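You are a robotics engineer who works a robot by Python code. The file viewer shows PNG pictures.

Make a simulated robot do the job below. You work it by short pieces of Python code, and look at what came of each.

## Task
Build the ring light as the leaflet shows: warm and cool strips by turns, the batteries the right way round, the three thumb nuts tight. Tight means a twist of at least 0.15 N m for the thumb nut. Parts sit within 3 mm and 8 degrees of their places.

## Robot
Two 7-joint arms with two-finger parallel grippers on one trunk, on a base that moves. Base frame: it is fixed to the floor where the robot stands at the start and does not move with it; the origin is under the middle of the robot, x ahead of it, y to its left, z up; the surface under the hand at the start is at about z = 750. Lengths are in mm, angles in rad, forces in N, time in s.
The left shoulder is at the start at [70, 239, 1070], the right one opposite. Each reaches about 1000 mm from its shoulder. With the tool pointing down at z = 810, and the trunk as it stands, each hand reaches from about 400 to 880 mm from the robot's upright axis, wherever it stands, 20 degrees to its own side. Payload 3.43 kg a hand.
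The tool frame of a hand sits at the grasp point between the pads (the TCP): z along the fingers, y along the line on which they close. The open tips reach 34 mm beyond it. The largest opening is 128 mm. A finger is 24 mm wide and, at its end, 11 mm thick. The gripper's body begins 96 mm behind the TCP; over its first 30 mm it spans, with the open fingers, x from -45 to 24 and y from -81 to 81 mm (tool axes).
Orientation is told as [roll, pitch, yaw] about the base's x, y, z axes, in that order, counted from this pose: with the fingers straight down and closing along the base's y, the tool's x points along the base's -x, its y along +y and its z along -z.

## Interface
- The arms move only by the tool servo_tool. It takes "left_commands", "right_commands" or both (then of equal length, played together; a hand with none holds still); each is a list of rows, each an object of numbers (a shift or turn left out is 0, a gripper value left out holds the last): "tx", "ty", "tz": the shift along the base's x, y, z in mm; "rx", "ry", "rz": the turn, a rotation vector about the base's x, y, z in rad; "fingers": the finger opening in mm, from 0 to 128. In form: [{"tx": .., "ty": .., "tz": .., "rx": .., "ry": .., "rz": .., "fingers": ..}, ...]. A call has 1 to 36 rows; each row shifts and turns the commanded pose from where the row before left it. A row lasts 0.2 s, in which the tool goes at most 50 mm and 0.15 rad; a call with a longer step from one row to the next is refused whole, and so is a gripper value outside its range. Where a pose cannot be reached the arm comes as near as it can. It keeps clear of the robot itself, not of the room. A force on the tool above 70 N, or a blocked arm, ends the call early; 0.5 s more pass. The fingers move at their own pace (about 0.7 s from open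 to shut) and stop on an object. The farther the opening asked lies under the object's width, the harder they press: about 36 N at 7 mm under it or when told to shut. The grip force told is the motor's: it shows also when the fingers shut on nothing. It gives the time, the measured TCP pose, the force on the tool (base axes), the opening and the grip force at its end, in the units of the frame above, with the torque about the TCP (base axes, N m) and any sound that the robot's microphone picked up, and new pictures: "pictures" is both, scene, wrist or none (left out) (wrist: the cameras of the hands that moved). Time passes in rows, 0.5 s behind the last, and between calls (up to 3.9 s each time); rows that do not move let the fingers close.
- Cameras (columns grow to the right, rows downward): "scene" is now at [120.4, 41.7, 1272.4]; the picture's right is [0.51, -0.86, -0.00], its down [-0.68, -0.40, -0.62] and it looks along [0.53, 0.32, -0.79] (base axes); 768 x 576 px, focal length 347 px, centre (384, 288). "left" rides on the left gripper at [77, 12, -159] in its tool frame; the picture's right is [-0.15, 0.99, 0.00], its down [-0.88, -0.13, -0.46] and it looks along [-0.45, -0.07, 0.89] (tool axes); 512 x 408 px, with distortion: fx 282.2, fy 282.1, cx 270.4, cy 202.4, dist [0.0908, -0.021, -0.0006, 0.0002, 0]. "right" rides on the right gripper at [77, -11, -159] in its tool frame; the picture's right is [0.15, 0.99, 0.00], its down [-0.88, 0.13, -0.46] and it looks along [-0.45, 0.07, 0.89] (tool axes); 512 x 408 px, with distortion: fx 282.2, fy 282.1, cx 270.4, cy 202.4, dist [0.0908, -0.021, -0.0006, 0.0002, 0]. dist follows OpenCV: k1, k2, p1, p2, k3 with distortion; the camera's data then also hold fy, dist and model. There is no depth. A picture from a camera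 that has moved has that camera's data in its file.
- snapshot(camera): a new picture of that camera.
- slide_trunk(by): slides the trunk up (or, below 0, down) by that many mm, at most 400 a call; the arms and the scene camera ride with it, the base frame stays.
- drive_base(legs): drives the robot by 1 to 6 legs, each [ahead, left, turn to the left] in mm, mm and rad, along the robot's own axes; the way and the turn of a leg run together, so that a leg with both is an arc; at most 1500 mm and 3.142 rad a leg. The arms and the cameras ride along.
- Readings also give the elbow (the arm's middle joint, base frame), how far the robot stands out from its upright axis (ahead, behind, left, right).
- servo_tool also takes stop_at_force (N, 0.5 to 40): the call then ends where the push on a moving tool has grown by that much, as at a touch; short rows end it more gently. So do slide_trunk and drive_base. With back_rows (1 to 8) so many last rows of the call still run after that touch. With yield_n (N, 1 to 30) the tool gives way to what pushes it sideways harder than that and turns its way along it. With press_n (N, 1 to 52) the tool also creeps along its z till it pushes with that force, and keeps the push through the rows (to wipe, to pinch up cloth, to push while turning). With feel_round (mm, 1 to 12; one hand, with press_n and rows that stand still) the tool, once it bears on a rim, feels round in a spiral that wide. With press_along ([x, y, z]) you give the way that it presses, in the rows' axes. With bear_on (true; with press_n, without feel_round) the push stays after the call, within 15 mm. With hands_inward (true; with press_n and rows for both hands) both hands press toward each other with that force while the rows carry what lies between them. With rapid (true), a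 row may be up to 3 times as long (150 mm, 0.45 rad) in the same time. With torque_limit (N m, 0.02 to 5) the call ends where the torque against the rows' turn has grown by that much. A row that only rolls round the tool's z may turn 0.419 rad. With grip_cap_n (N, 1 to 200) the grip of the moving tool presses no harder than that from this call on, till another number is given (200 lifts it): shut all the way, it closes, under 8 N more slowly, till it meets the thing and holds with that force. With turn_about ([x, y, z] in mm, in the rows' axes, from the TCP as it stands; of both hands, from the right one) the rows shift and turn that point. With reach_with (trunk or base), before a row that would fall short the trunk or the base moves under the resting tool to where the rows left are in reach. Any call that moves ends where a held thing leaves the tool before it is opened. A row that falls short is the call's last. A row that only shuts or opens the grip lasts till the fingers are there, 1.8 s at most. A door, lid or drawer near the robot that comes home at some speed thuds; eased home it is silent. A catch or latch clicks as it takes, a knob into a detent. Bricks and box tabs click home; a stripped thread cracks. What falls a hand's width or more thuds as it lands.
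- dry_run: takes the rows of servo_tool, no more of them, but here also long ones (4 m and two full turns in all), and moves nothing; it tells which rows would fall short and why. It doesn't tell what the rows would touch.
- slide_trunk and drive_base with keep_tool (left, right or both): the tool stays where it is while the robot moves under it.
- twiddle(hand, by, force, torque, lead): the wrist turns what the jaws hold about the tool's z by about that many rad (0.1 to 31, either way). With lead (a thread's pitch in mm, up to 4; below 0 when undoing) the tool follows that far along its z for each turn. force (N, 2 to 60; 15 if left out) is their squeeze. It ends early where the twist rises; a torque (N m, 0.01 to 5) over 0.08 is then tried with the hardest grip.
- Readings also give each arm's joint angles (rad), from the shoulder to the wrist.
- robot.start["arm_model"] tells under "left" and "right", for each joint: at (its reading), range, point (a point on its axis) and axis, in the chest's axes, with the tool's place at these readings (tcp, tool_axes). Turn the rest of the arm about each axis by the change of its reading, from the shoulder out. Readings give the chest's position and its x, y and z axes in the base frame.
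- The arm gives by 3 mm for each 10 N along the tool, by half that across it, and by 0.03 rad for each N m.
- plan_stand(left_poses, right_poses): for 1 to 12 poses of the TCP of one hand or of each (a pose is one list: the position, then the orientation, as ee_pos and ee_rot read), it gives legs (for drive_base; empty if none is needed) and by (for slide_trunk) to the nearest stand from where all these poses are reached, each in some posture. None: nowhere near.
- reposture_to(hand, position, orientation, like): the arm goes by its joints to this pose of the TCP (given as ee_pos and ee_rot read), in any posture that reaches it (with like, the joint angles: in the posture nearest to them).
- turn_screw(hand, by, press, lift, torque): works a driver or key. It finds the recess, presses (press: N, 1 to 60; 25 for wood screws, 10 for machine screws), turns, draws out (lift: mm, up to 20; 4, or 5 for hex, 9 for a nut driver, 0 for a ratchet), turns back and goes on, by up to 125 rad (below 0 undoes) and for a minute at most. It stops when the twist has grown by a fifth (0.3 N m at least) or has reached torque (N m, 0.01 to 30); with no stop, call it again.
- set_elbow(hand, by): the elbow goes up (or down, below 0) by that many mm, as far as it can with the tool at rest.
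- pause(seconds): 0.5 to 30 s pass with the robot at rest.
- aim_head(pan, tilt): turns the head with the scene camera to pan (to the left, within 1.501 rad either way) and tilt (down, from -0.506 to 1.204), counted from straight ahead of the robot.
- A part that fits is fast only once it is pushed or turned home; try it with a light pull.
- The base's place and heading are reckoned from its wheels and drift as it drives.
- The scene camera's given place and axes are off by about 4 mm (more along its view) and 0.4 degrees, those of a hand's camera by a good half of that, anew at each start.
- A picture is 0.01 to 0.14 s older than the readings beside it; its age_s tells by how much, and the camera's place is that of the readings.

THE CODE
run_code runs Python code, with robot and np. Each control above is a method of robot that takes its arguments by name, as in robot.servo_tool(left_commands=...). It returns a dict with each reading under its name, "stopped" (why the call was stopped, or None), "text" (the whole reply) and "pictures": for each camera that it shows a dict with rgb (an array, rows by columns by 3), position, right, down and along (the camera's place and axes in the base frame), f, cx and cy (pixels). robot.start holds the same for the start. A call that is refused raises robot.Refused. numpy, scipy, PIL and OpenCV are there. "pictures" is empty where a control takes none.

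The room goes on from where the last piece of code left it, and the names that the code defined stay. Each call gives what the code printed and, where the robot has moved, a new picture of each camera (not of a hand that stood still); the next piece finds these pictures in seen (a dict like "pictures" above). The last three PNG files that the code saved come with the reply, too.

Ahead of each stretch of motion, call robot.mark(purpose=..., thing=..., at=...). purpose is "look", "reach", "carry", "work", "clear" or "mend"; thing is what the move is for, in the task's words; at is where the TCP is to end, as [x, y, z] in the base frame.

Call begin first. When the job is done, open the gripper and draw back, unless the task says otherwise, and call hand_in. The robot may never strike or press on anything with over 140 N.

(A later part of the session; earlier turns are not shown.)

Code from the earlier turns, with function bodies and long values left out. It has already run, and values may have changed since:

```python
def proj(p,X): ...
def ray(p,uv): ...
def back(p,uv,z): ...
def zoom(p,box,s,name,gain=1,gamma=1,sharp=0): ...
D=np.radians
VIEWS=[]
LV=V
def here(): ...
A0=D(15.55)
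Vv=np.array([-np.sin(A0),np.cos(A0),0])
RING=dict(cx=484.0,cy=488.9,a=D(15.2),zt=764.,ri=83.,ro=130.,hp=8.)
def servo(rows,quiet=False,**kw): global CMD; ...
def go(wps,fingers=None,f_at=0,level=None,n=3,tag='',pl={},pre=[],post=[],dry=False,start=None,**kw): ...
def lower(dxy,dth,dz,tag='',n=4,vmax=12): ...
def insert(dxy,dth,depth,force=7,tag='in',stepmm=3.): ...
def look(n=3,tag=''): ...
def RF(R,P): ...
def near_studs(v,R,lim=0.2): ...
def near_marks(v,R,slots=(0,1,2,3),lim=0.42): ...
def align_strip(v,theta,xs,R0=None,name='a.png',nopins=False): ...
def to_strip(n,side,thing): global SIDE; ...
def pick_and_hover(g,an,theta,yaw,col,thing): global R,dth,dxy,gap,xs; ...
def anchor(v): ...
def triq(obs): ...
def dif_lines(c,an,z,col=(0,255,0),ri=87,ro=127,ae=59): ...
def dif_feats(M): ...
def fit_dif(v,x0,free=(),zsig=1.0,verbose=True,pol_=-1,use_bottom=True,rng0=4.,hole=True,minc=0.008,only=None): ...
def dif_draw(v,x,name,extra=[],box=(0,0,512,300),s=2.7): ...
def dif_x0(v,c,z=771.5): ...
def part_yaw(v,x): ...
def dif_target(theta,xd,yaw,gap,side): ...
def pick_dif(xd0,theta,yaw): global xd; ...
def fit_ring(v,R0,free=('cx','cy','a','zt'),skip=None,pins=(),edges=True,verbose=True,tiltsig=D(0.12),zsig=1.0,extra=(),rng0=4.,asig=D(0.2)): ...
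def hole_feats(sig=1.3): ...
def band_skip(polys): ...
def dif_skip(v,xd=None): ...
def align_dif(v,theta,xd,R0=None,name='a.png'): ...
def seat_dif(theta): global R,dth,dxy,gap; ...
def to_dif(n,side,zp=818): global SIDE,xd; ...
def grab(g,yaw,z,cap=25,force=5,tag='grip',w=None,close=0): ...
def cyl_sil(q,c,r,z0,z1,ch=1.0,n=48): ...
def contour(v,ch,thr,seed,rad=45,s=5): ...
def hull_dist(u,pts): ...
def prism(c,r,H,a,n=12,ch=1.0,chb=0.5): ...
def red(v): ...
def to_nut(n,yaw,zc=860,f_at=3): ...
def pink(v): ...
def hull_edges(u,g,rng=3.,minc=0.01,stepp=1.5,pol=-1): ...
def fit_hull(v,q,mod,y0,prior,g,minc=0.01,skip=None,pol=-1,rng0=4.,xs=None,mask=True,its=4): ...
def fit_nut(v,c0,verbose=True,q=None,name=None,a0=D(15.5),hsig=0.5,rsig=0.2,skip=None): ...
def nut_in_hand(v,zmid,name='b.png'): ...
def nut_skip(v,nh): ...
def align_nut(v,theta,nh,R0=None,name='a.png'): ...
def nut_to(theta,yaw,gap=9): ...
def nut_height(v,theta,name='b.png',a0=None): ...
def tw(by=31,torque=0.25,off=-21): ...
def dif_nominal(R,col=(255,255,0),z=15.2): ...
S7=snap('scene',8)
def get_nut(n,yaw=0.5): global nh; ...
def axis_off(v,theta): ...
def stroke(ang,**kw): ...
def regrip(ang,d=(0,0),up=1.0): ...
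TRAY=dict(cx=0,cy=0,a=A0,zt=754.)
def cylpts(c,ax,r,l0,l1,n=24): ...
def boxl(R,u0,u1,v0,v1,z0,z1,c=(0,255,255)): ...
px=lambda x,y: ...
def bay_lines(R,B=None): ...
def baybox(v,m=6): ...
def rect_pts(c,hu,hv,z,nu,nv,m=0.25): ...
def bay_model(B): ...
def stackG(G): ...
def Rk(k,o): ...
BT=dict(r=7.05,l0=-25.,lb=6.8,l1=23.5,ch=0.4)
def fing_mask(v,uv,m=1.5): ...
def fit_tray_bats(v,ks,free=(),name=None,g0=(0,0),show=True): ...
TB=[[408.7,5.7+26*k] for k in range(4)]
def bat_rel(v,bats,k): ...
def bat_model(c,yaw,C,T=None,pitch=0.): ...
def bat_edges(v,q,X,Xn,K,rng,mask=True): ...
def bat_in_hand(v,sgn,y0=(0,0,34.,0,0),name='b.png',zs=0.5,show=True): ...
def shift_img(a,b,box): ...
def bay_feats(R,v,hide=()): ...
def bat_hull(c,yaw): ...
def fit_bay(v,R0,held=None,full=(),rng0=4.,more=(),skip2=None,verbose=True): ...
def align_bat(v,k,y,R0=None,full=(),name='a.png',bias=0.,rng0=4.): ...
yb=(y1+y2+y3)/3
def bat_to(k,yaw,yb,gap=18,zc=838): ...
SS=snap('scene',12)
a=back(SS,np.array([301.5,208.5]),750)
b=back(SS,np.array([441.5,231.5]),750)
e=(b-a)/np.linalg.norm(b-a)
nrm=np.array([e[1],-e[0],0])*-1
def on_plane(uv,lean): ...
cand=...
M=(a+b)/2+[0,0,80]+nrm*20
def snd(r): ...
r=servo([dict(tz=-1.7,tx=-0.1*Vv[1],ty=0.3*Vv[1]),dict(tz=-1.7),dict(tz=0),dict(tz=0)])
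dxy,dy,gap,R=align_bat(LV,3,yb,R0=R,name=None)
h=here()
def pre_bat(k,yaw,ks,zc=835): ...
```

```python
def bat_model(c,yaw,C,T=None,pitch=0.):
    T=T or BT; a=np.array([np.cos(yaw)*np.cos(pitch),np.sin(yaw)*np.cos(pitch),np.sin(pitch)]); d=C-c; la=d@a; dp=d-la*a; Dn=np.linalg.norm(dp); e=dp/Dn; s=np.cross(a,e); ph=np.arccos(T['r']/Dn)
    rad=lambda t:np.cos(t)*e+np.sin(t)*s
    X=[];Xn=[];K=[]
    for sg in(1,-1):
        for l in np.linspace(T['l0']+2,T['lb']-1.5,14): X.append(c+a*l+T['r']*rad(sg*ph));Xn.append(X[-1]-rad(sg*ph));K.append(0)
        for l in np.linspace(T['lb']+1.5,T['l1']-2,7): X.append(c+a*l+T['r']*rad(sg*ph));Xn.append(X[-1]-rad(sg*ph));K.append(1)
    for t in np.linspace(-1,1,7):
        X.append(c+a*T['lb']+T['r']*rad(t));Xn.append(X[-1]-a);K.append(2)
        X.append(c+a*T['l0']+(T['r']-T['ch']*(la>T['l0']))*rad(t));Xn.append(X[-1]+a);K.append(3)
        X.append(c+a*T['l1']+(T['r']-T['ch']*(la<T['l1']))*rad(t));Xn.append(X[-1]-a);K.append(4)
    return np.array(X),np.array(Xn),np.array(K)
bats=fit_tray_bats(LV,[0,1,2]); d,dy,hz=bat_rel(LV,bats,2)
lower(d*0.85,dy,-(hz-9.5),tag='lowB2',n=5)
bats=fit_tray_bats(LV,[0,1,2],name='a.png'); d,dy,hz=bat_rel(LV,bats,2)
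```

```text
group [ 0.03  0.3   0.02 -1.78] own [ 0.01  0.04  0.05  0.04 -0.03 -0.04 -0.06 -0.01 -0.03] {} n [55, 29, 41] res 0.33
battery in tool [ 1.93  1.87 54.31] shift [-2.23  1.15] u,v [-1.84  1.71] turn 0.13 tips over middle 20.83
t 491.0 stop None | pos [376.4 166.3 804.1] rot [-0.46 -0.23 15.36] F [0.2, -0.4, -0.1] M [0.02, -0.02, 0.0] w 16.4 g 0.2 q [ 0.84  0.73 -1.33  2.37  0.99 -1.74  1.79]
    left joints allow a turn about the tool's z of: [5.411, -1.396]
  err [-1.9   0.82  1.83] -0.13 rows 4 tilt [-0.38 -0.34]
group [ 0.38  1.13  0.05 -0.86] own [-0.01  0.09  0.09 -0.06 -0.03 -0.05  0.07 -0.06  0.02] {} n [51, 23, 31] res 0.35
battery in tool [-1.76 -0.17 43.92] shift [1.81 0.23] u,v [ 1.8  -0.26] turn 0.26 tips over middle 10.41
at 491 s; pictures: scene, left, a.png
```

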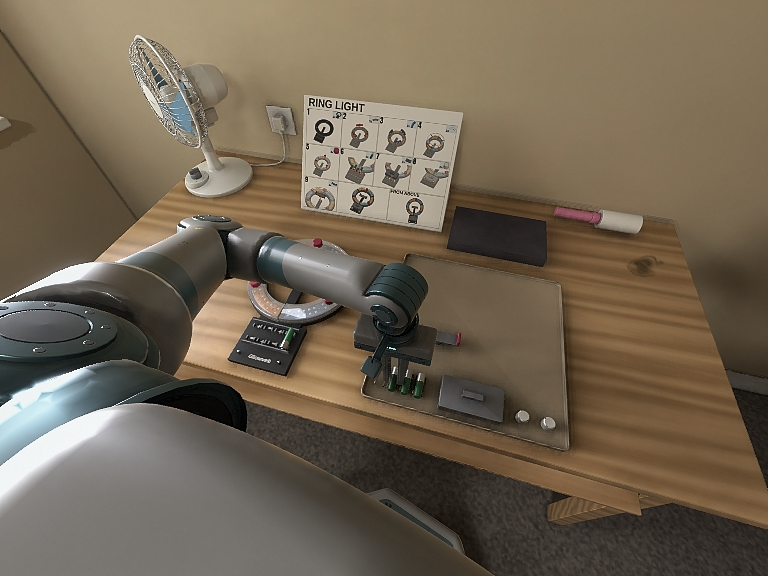

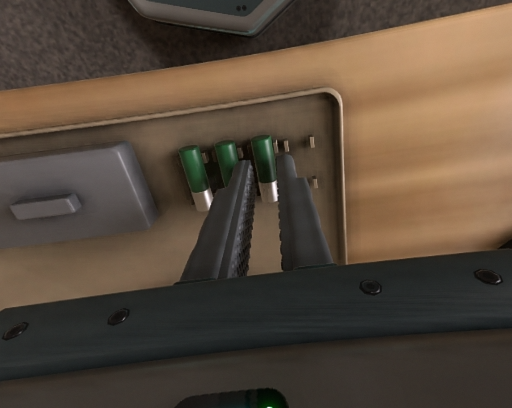

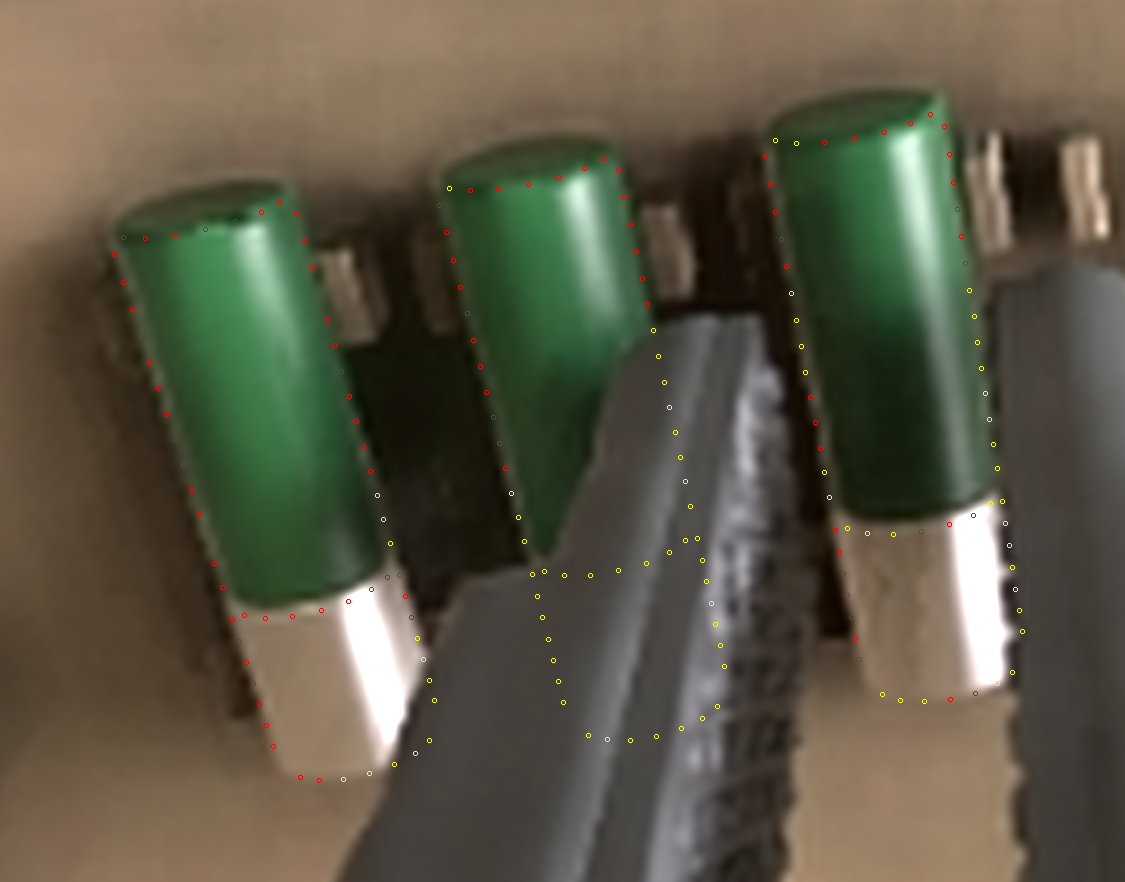

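```python
def take_bat(k,ks,d,hz,vb=0.2,gain=0.5):
    r=insert((d+vb*Vv[:2])*gain,0,hz+3.5,force=4,stepmm=2.5,tag='inB%d'%k)
    bats=fit_tray_bats(LV,ks,name='a.png'); d,dy,hz=bat_rel(LV,bats,k)
    if hz>1.8 or abs(d@Vv[:2])>1.6: return False
    s=(d@Vv[:2])*Vv[:2]*0.5
    servo([dict(tx=s[0],ty=s[1],tz=-1.0,fingers=0),dict(tz=0),dict(tz=0),dict(tz=0)],grip_cap_n=12); look(5,'gripB%d'%k); return True
if take_bat(2,[0,1,2],d,hz):
    yb=bat_in_hand(LV,-1,y0=(0,0,34.4,0,0))
```

```text
t 492.5 stop stopped in row 5 (left hand): the force on the tool changed by as much as was asked; the commanded pose now lies on the row's line, as far along as the tool got | pos [378.4 164.6 799.8] rot [-0.57 -0.23 15.36] F [0.9, 0.7, 0.3] M [0.04, -0.01, 0.03] w 16.5 g 0.1 q [ 0.83  0.73 -1.34  2.36  0.98 -1.73  1.78]
    left joints allow a turn about the tool's z of: [5.411, -1.396] | stopped in row 5 (left hand): the force on the tool changed by as much as was asked; the commanded pose now lies on the row's line, as far along as the tool got
group [ 0.04 -0.35  0.15 -0.14] own [ 0.11  0.14  0.04 -0.36 -0.3   0.12  0.14  0.07 -0.09] {} n [50, 23, 22] res 0.33
battery in tool [-0.03  0.68 38.88] shift [-0.12  0.61] u,v [0.05 0.62] turn 0.07 tips over middle 5.39
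at 493 s; pictures: scene, left, a.png
```

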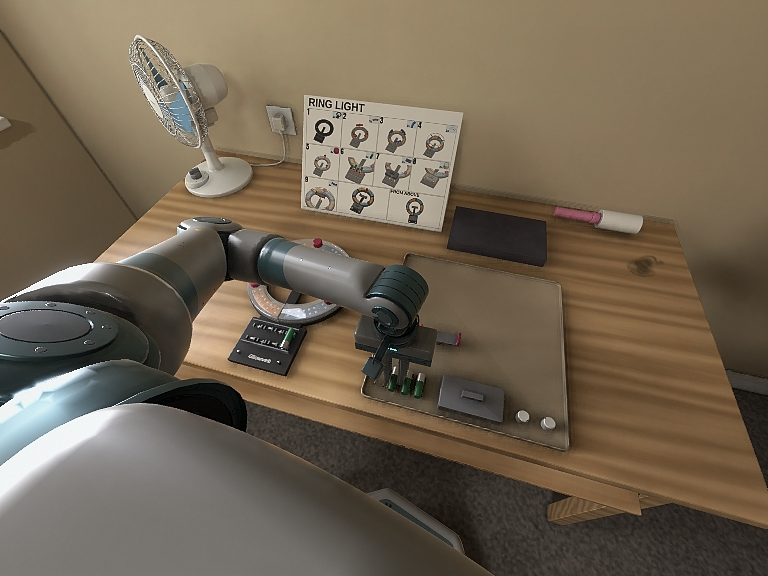

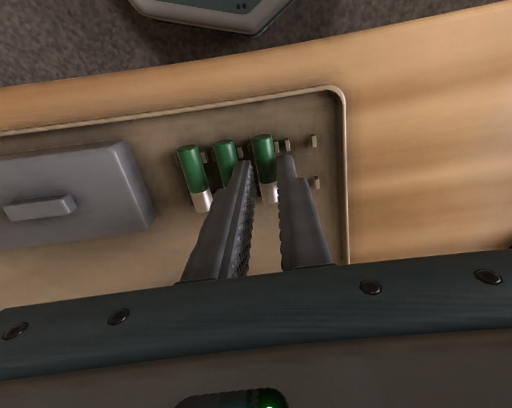

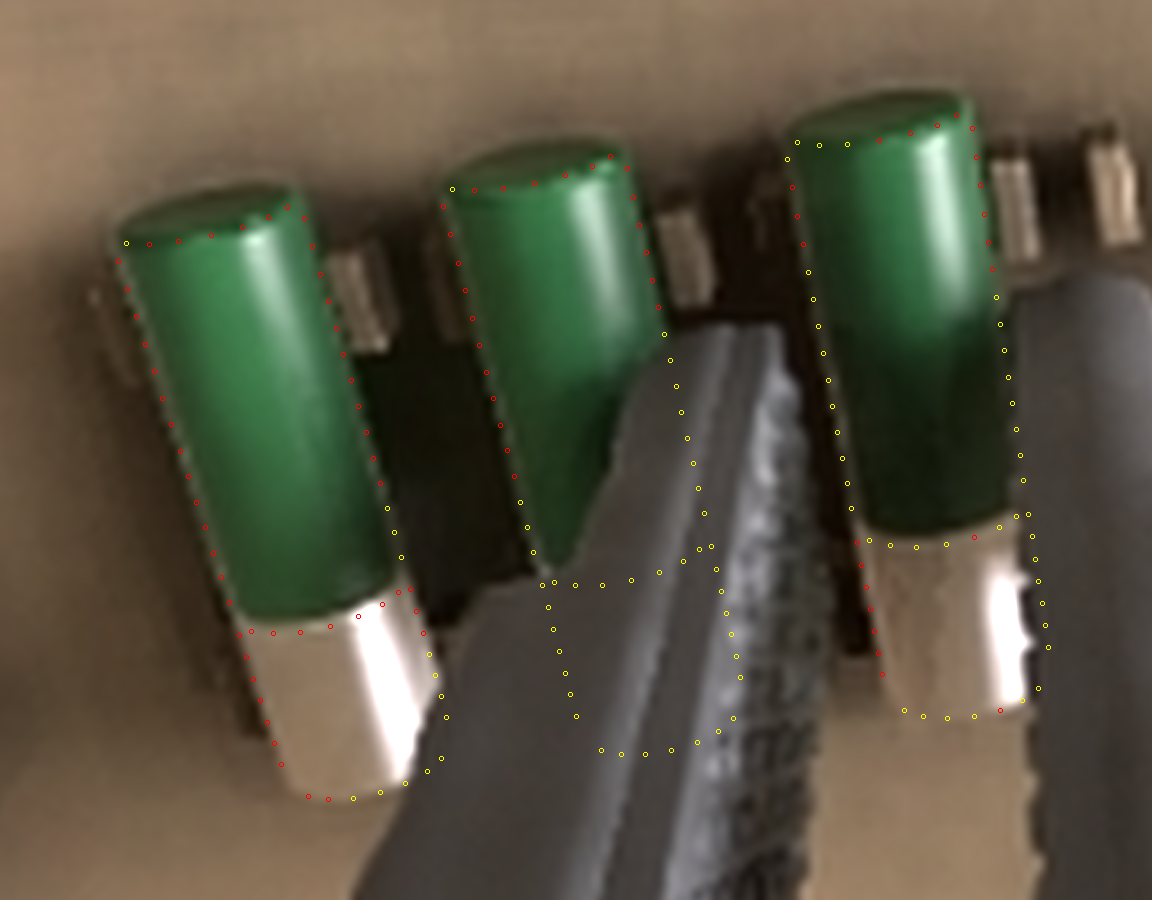

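```python
bats=fit_tray_bats(LV,[0,1,2]); d,dy,hz=bat_rel(LV,bats,2)
if take_bat(2,[0,1,2],d,hz,vb=0.45,gain=1.0):
    yb=bat_in_hand(LV,-1,y0=(0,0,34.4,0,0))
```

```text
group [ 0.04 -0.35  0.15 -0.14] own [ 0.11  0.14  0.04 -0.36 -0.3   0.12  0.14  0.07 -0.09] {} n [50, 23, 22] res 0.33
battery in tool [-0.03  0.68 38.88] shift [-0.12  0.61] u,v [0.05 0.62] turn 0.07 tips over middle 5.39
t 494.1 stop stopped in row 5 (left hand): the force on the tool changed by as much as was asked; the commanded pose now lies on the row's line, as far along as the tool got | pos [378.2 167.  794.6] rot [-0.46 -0.23 15.36] F [-0.4, 0.0, -0.1] M [0.03, -0.01, 0.03] w 16.8 g 0.1 q [ 0.82  0.73 -1.34  2.35  0.97 -1.73  1.77]
    left joints allow a turn about the tool's z of: [5.411, -1.396] | stopped in row 5 (left hand): the force on the tool changed by as much as was asked; the commanded pose now lies on the row's line, as far along as the tool got
group [ 1.44  0.78 -0.03 -2.08] own [ 0.13  0.14  0.06 -0.37 -0.35  0.02  0.13  0.09 -0.09] {} n [52, 22, 23] res 0.32
battery in tool [-1.01 -0.64 35.64] shift [ 1.15 -0.37] u,v [ 1.01 -0.66] turn -0.03 tips over middle 2.13
at 494 s; pictures: scene, left, a.png
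```

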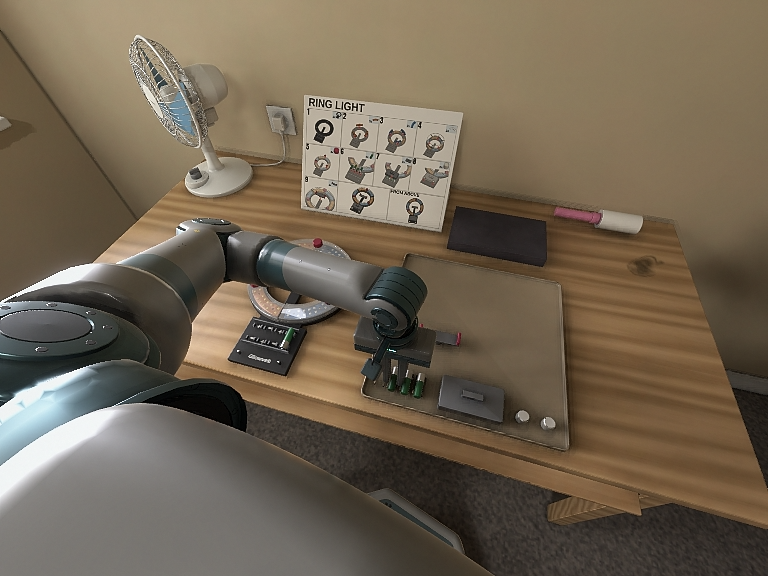

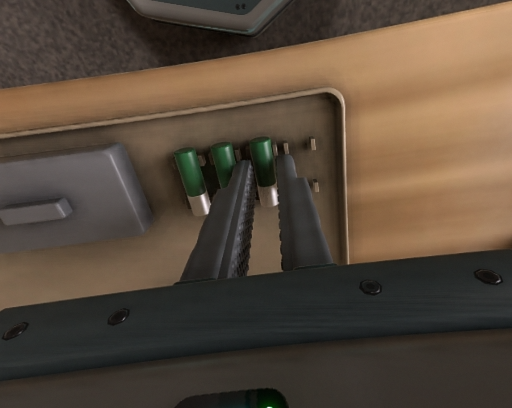

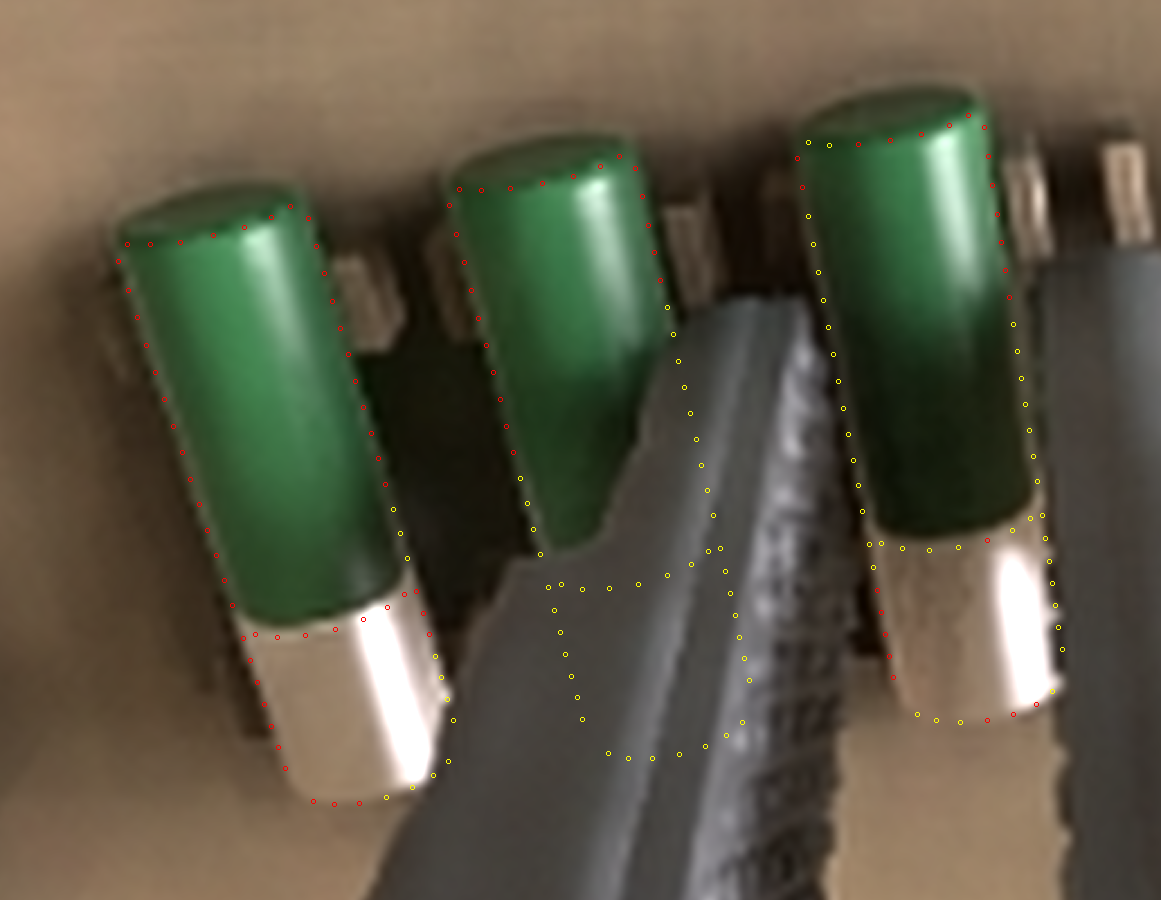

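```python
s=(d@Vv[:2])*Vv[:2]*0.4
servo([dict(tx=s[0],ty=s[1],tz=-1.5),dict(fingers=0)],grip_cap_n=12); look(5,'gripB2')
yb=bat_in_hand(LV,-1,y0=(-1,0,34.4,0,0))
bats=fit_tray_bats(LV,[0,1,2]); d,dy,hz=bat_rel(LV,bats,2)
```

```text
t 495.4 stop None | pos [378.5 167.1 794.5] rot [-0.4  -0.06 15.53] F [-0.7, -2.2, 1.0] M [-0.08, -0.03, -0.05] w 13.5 g 10.8 q [ 0.82  0.73 -1.34  2.35  0.97 -1.73  1.78]
    left joints allow a turn about the tool's z of: [5.411, -1.396]
battery in hand [-0.38 -0.11 34.38] [0.01 0.24] n [6 3 0 5] res 0.24
group [ 1.09  1.01 -0.24 -1.79] own [ 0.02  0.01  0.03 -0.18 -0.3   0.04  0.16  0.27 -0.09] {} n [54, 23, 13] res 0.33
battery in tool [-0.5  -0.29 35.25] shift [ 0.56 -0.15] u,v [ 0.5 -0.3] turn -0.33 tips over middle 1.74
at 495 s; pictures: scene, left, b.png
```

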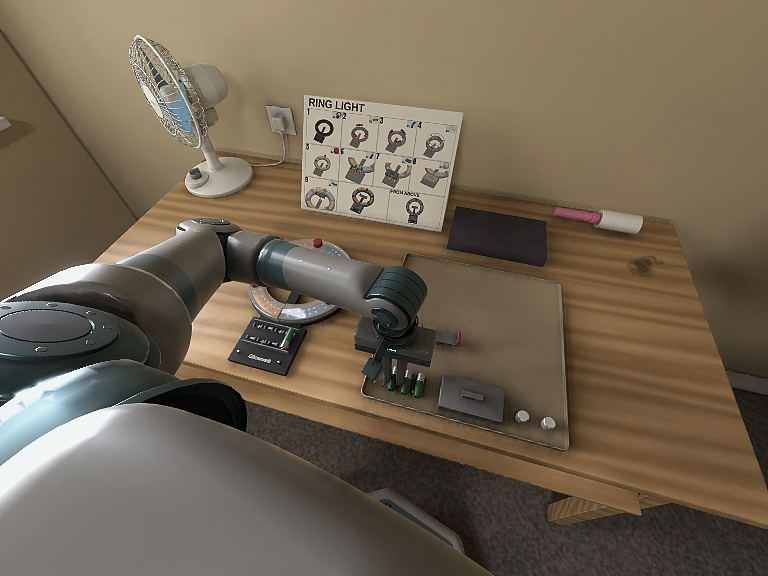

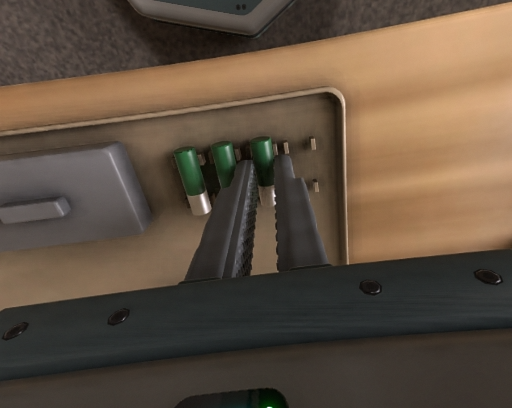

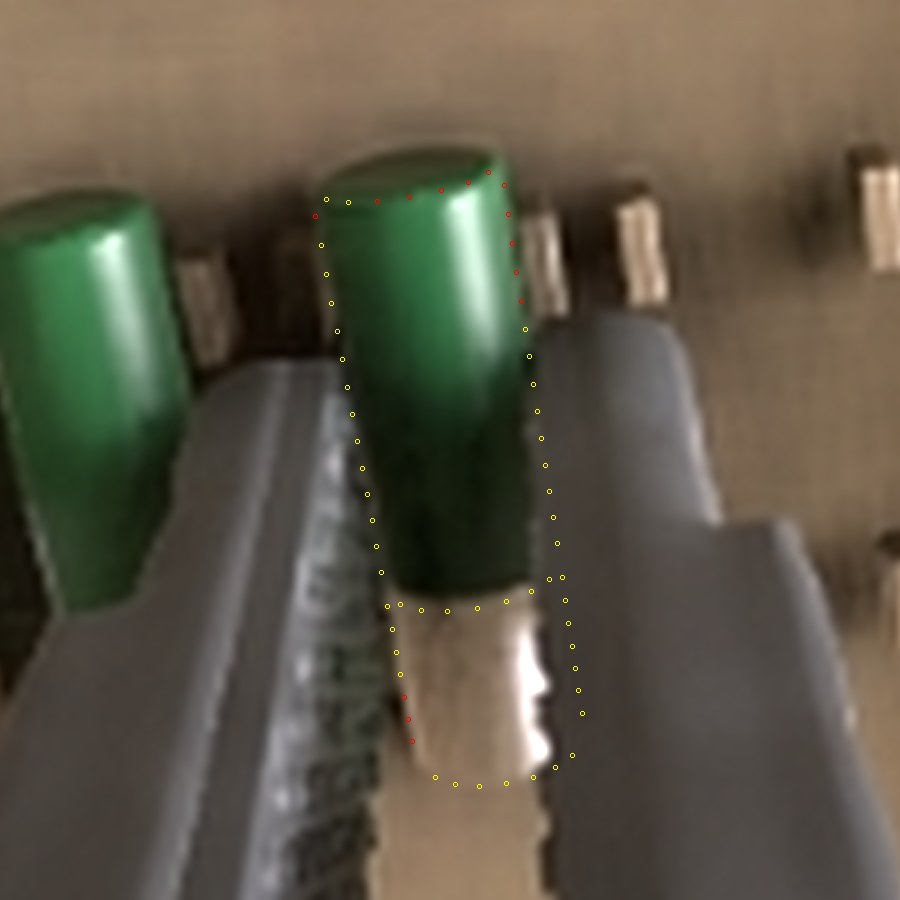

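```python
servo([dict(tz=0),dict(tz=0),dict(tz=-1.3,tx=0.2*Vv[0],ty=0.2*Vv[1]),dict(tz=-1.3),dict(tz=0),dict(tz=0)],grip_cap_n=2)
look(5,'gripB2b'); bats=fit_tray_bats(LV,[0,1,2]); d,dy,hz=bat_rel(LV,bats,2)
```

```text
t 496.7 stop None | pos [378.3 167.1 794.4] rot [-0.52 -0.34 15.53] F [0.3, -1.9, 6.7] M [-0.07, 0.0, 0.01] w 13.7 g 4.6 q [ 0.82  0.73 -1.34  2.35  0.96 -1.73  1.77]
    left joints allow a turn about the tool's z of: [5.411, -1.396]
group [ 0.83  1.11 -0.19 -1.07] own [ 0.02  0.06  0.02 -0.15 -0.34  0.03  0.13  0.17 -0.06] {} n [55, 23, 14] res 0.32
battery in tool [-0.23 -0.27 34.43] shift [ 0.3  -0.21] u,v [ 0.23 -0.28] turn -0.23 tips over middle 0.93
at 497 s; pictures: scene
```

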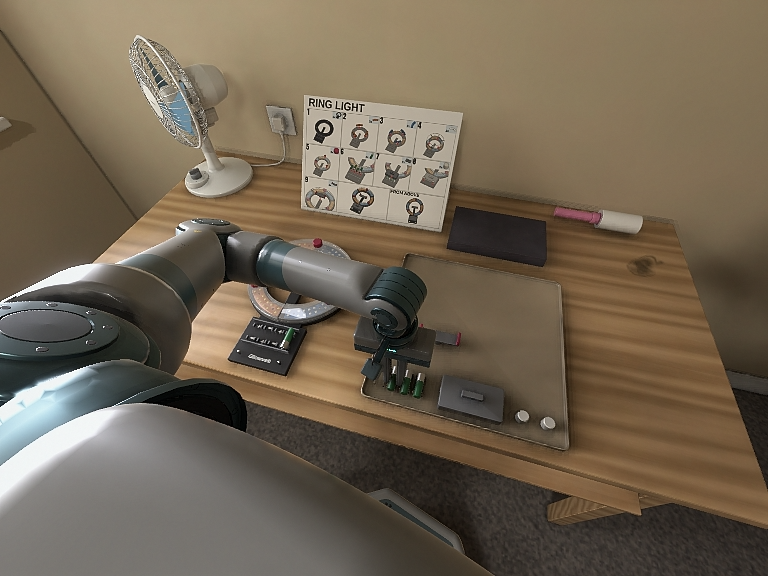

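```python
va,vb_=VIEWS[-2],VIEWS[-1]
for bx in((170,142,235,200),(300,125,325,200),(250,130,275,150)): print(shift_img(va,vb_,bx))
servo([dict(tz=1.5,fingers=0),dict(tz=0),dict(tz=0)],grip_cap_n=12); look(5,'gripB2c'); G2=LV
robot.mark(purpose='carry',thing='battery',at=[*RF(RING,[-168,-13,0])[:2],803])
servo([dict(tz=3.),dict(tz=3.),dict(tz=0),dict(tz=0)]); look(5,'liftB2')
for bx in((251,134,272,160),(260,182,272,205)): print(shift_img(G2,LV,bx))
yb=bat_in_hand(LV,-1,y0=(-0.3,0,34.4,0,0))
```

```text
[-0.05   0.065  0.978 -0.311]
[ 0.006 -0.097  0.96   0.762]
[ 0.     0.     0.999 -1.687]
t 497.4 stop None | pos [378.3 167.1 794.4] rot [-0.52 -0.46 15.47] F [1.4, -1.3, 4.3] M [-0.02, -0.04, -0.06] w 13.7 g 9.9 q [ 0.82  0.73 -1.34  2.35  0.96 -1.73  1.78]
    left joints allow a turn about the tool's z of: [5.411, -1.396]
t 498.7 stop None | pos [376.9 165.8 798.9] rot [-0.52 -0.23 15.53] F [-0.1, -1.8, 0.5] M [-0.05, -0.01, -0.01] w 13.7 g 9.6 q [ 0.82  0.73 -1.33  2.36  0.97 -1.73  1.78]
    left joints allow a turn about the tool's z of: [5.411, -1.396]
[ 0.045 -0.006  1.014 -0.946]
[0.005 0.023 1.001 1.058]
battery in hand [-0.37 -0.06 34.3 ] [0.02 0.14] n [8 3 0 5] res 0.2
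at 499 s; pictures: scene, left, b.png
```

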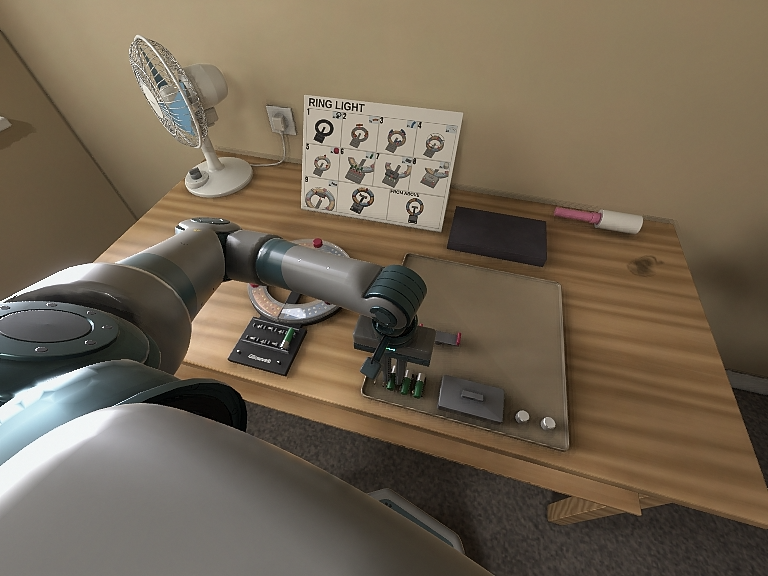

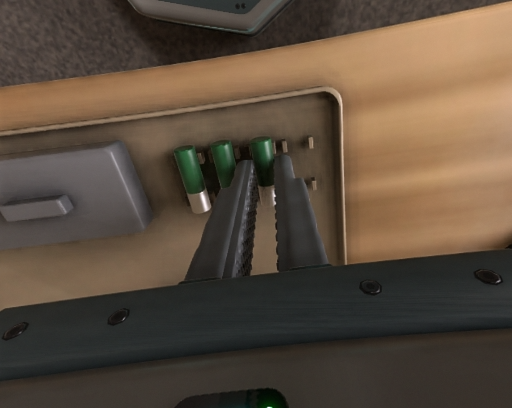

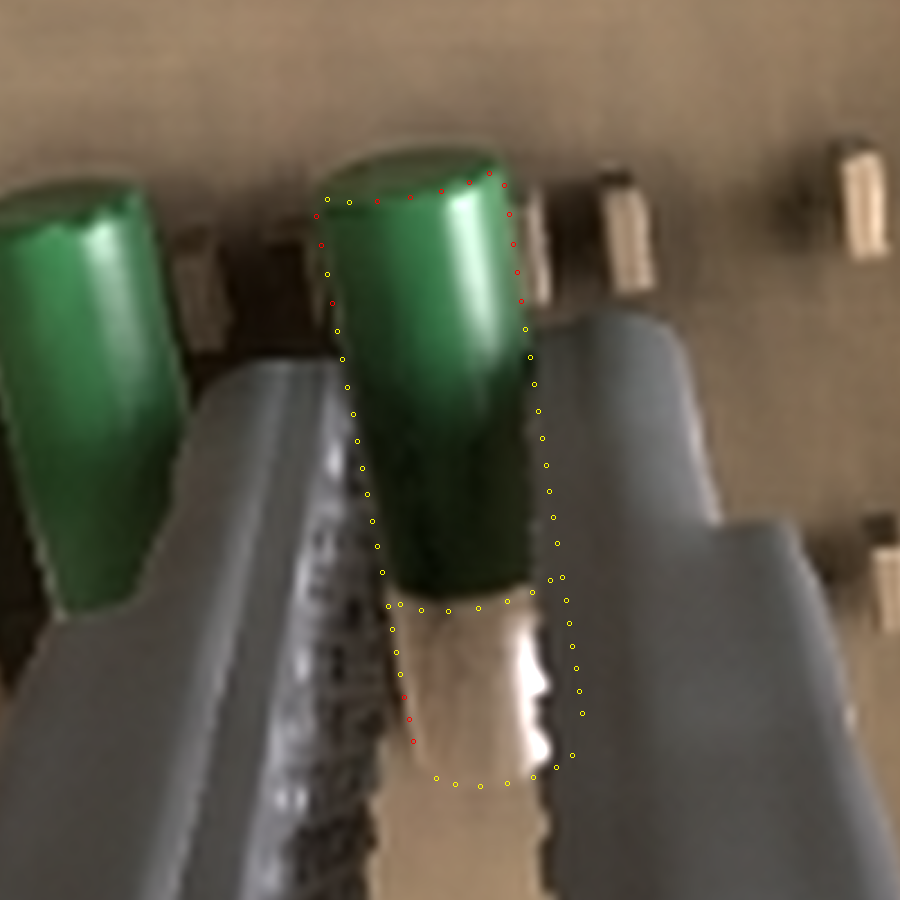

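```python
yb=np.array([-0.4,-0.03,34.4,0,0])
bat_to(2,RING['a'],yb,zc=832)
y=bat_in_hand(LV,-1,y0=(-0.3,0,34.4,0,0))
dxy,dy,gap,R=align_bat(LV,2,yb,full=(3,),bias=0.2)
```

```text
t 501.8 stop None | pos [325.9 430.7 823.4] rot [-0.46 -0.23 15.53] F [-0.3, 1.0, 0.6] M [0.0, -0.01, 0.04] w 13.7 g 10.3 q [ 0.67  1.52 -1.23  2.38  1.11 -1.22  1.2 ]
    left joints allow a turn about the tool's z of: [4.189, -1.745]
  err [-0.7   0.25  1.7 ] 0.13 rows 10 tilt [-0.38 -0.34]
battery in hand [-0.03 -0.08 34.19] [-0.01 -0.34] n [10  2  3  7  4] res 0.32
ring {'cx': 486.0, 'cy': 486.71, 'a': 15.54, 'zt': 761.67} tilt [ 0.05 -0.01] sd [0.146 0.269 0.002 0.329] groups 16 edges [(159, 0.2)]
ring {'cx': 486.0, 'cy': 486.73, 'a': 15.55, 'zt': 761.67} tilt [ 0.05 -0.  ] sd [0.146 0.266 0.002 0.329] groups 16 edges [(161, 0.2)]
battery from its seat u,v,z [-0.71  1.66 20.23] turn 0.02
at 502 s; pictures: scene, left, b.png, a.png
```

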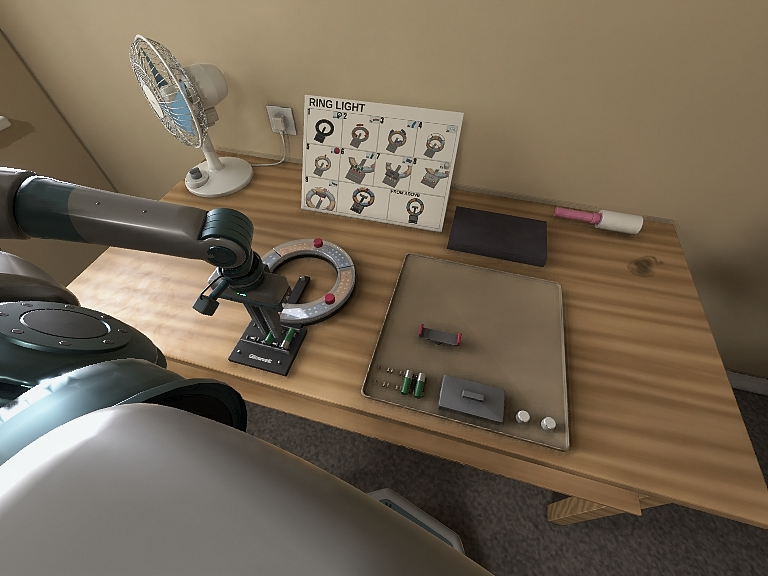

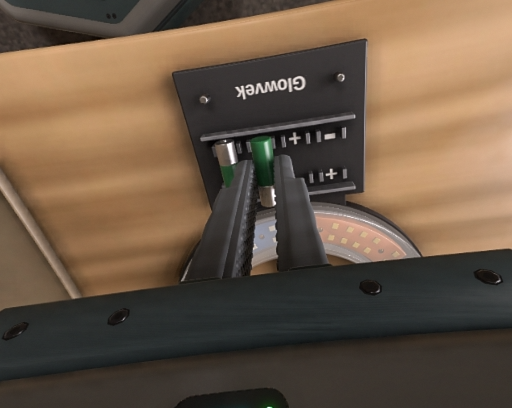

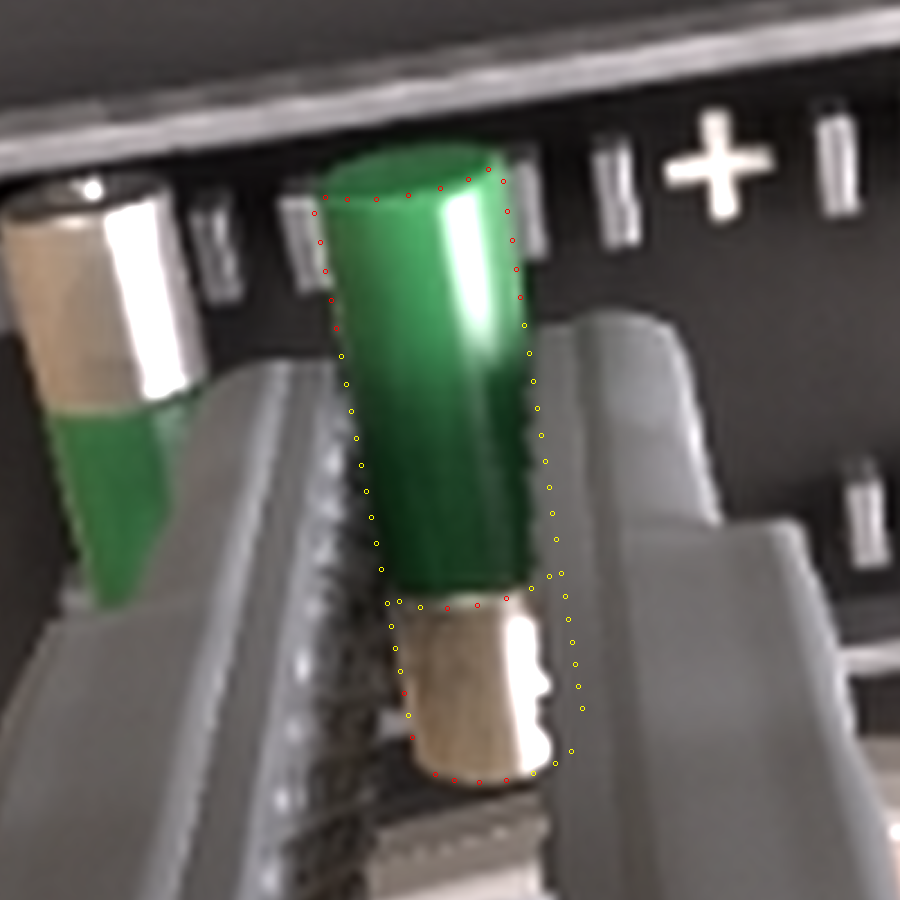

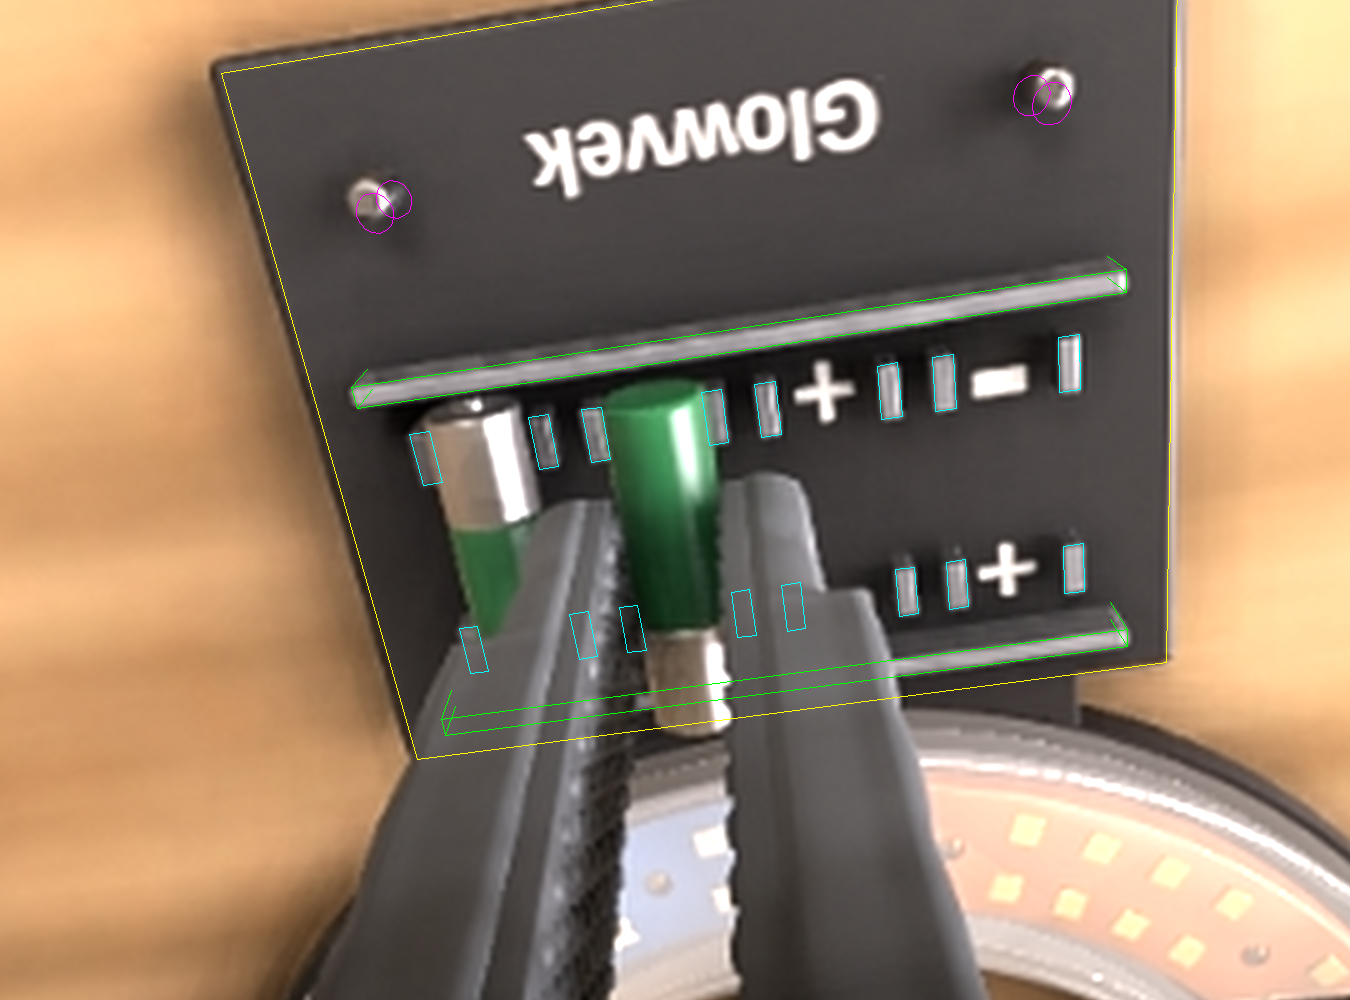

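```python
yb=np.array([-0.12,-0.03,34.4,0,0])
dxy,dy,gap,R=align_bat(LV,2,yb,R0=R,full=(3,),bias=0.2,name=None)
lower((dxy+0.2*Vv[:2])*0.85,dy,-(gap-13),tag='blow2',n=5)
dxy,dy,gap,R=align_bat(LV,2,yb,R0=R,full=(3,),bias=0.2)
```

```text
ring {'cx': 486.0, 'cy': 486.73, 'a': 15.55, 'zt': 761.67} tilt [ 0.05 -0.  ] sd [0.146 0.266 0.002 0.328] groups 16 edges [(161, 0.21)]
ring {'cx': 486.0, 'cy': 486.73, 'a': 15.55, 'zt': 761.67} tilt [ 0.05 -0.  ] sd [0.147 0.266 0.002 0.329] groups 16 edges [(161, 0.2)]
battery from its seat u,v,z [-1.    1.66 20.23] turn 0.02
t 502.5 stop None | pos [328.  431.2 815.7] rot [-0.52 -0.23 15.53] F [0.0, 0.8, -0.4] M [0.02, -0.03, -0.02] w 13.7 g 9.7 q [ 0.66  1.5  -1.23  2.36  1.1  -1.21  1.2 ]
    left joints allow a turn about the tool's z of: [4.189, -1.745]
  err [ 0.79  1.43 -0.47] -0.02 rows 3 tilt [-0.44 -0.36]
ring {'cx': 485.98, 'cy': 486.95, 'a': 15.57, 'zt': 761.18} tilt [ 0.04 -0.01] sd [0.14  0.267 0.002 0.334] groups 16 edges [(160, 0.29)]
ring {'cx': 485.98, 'cy': 486.97, 'a': 15.58, 'zt': 761.18} tilt [ 0.04 -0.01] sd [0.139 0.262 0.002 0.333] groups 16 edges [(161, 0.29)]
battery from its seat u,v,z [ 1.12  1.39 13.02] turn 0.05
at 503 s; pictures: scene, left, a.png
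```

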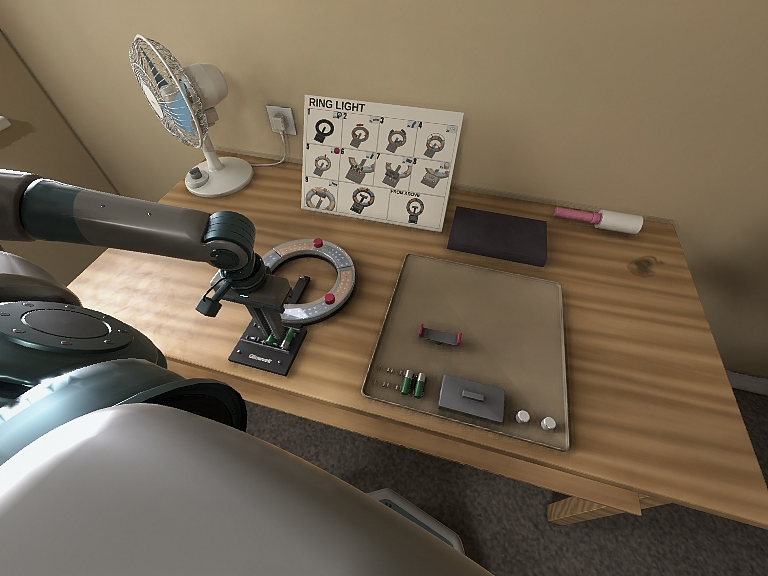

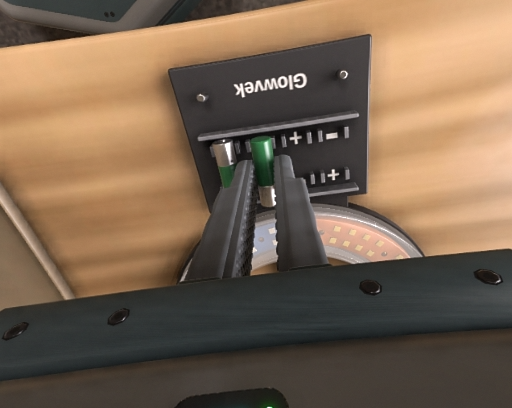

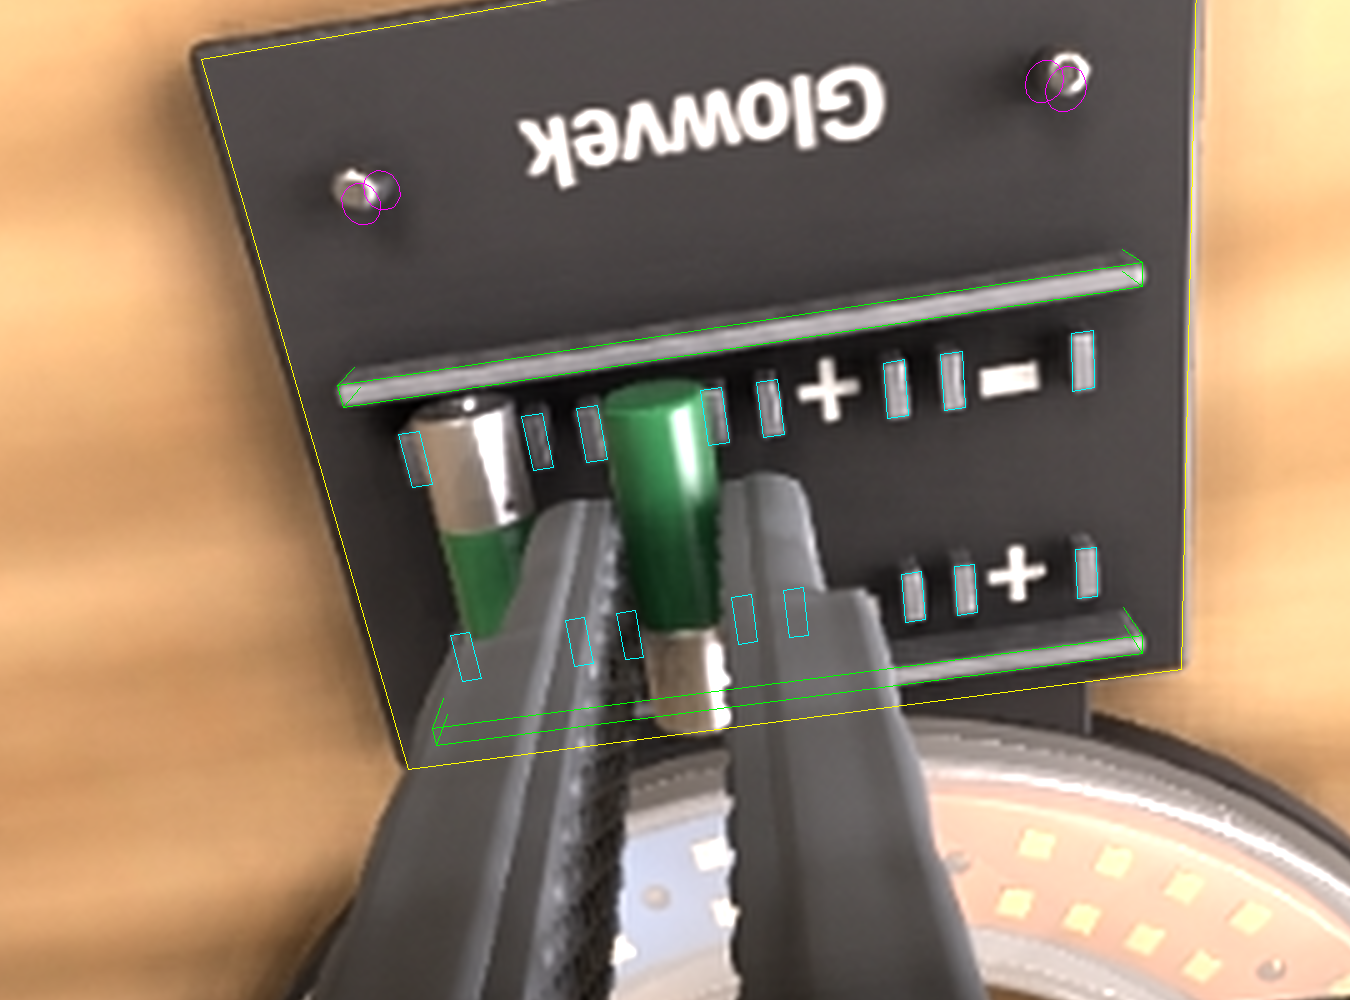

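```python
def put_bat(sh,dy,gap,tag):
    n=int(np.ceil((gap+1)/2))
    r=servo([dict(tx=sh[0]*.6,ty=sh[1]*.6,tz=-1.,rz=dy*.7),dict(tx=sh[0]*.4,ty=sh[1]*.4,tz=-1.5)]+[dict(tz=-2)]*n,stop_at_force=3.5); look(5,tag); print(snd(r)); return r
put_bat((dxy+0.1*Vv[:2])*0.85,dy,gap,'bin2')
y=bat_in_hand(LV,-1,y0=(-0.3,0,34.4,0,0),name=None)
dxy,dy,gap,R=align_bat(LV,2,yb,R0=R,full=(3,))
```

```text
t 504.8 stop stopped in row 9 (left hand): the force on the tool changed by as much as was asked; the commanded pose now lies on the row's line, as far along as the tool got | pos [328.6 430.4 803.5] rot [-0.52 -0.23 15.53] F [1.1, -0.4, -0.1] M [-0.03, 0.04, 0.02] w 13.7 g 9.5 q [ 0.64  1.49 -1.24  2.35  1.07 -1.2   1.21]
    left joints allow a turn about the tool's z of: [4.189, -1.745] | stopped in row 9 (left hand): the force on the tool changed by as much as was asked; the commanded pose now lies on the row's line, as far along as the tool got
[]
battery in hand [-0.35 -0.04 34.88] [0.11 0.22] n [10  3  3  7  2] res 0.52
ring {'cx': 486.81, 'cy': 487.58, 'a': 15.56, 'zt': 761.05} tilt [ 0.06 -0.03] sd [0.123 0.267 0.002 0.303] groups 16 edges [(155, 0.3)]
ring {'cx': 486.81, 'cy': 487.65, 'a': 15.58, 'zt': 761.03} tilt [ 0.06 -0.03] sd [0.123 0.254 0.002 0.303] groups 16 edges [(156, 0.25)]
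battery from its seat u,v,z [0.51 0.05 0.97] turn 0.06
at 505 s; pictures: scene, left, a.png
```

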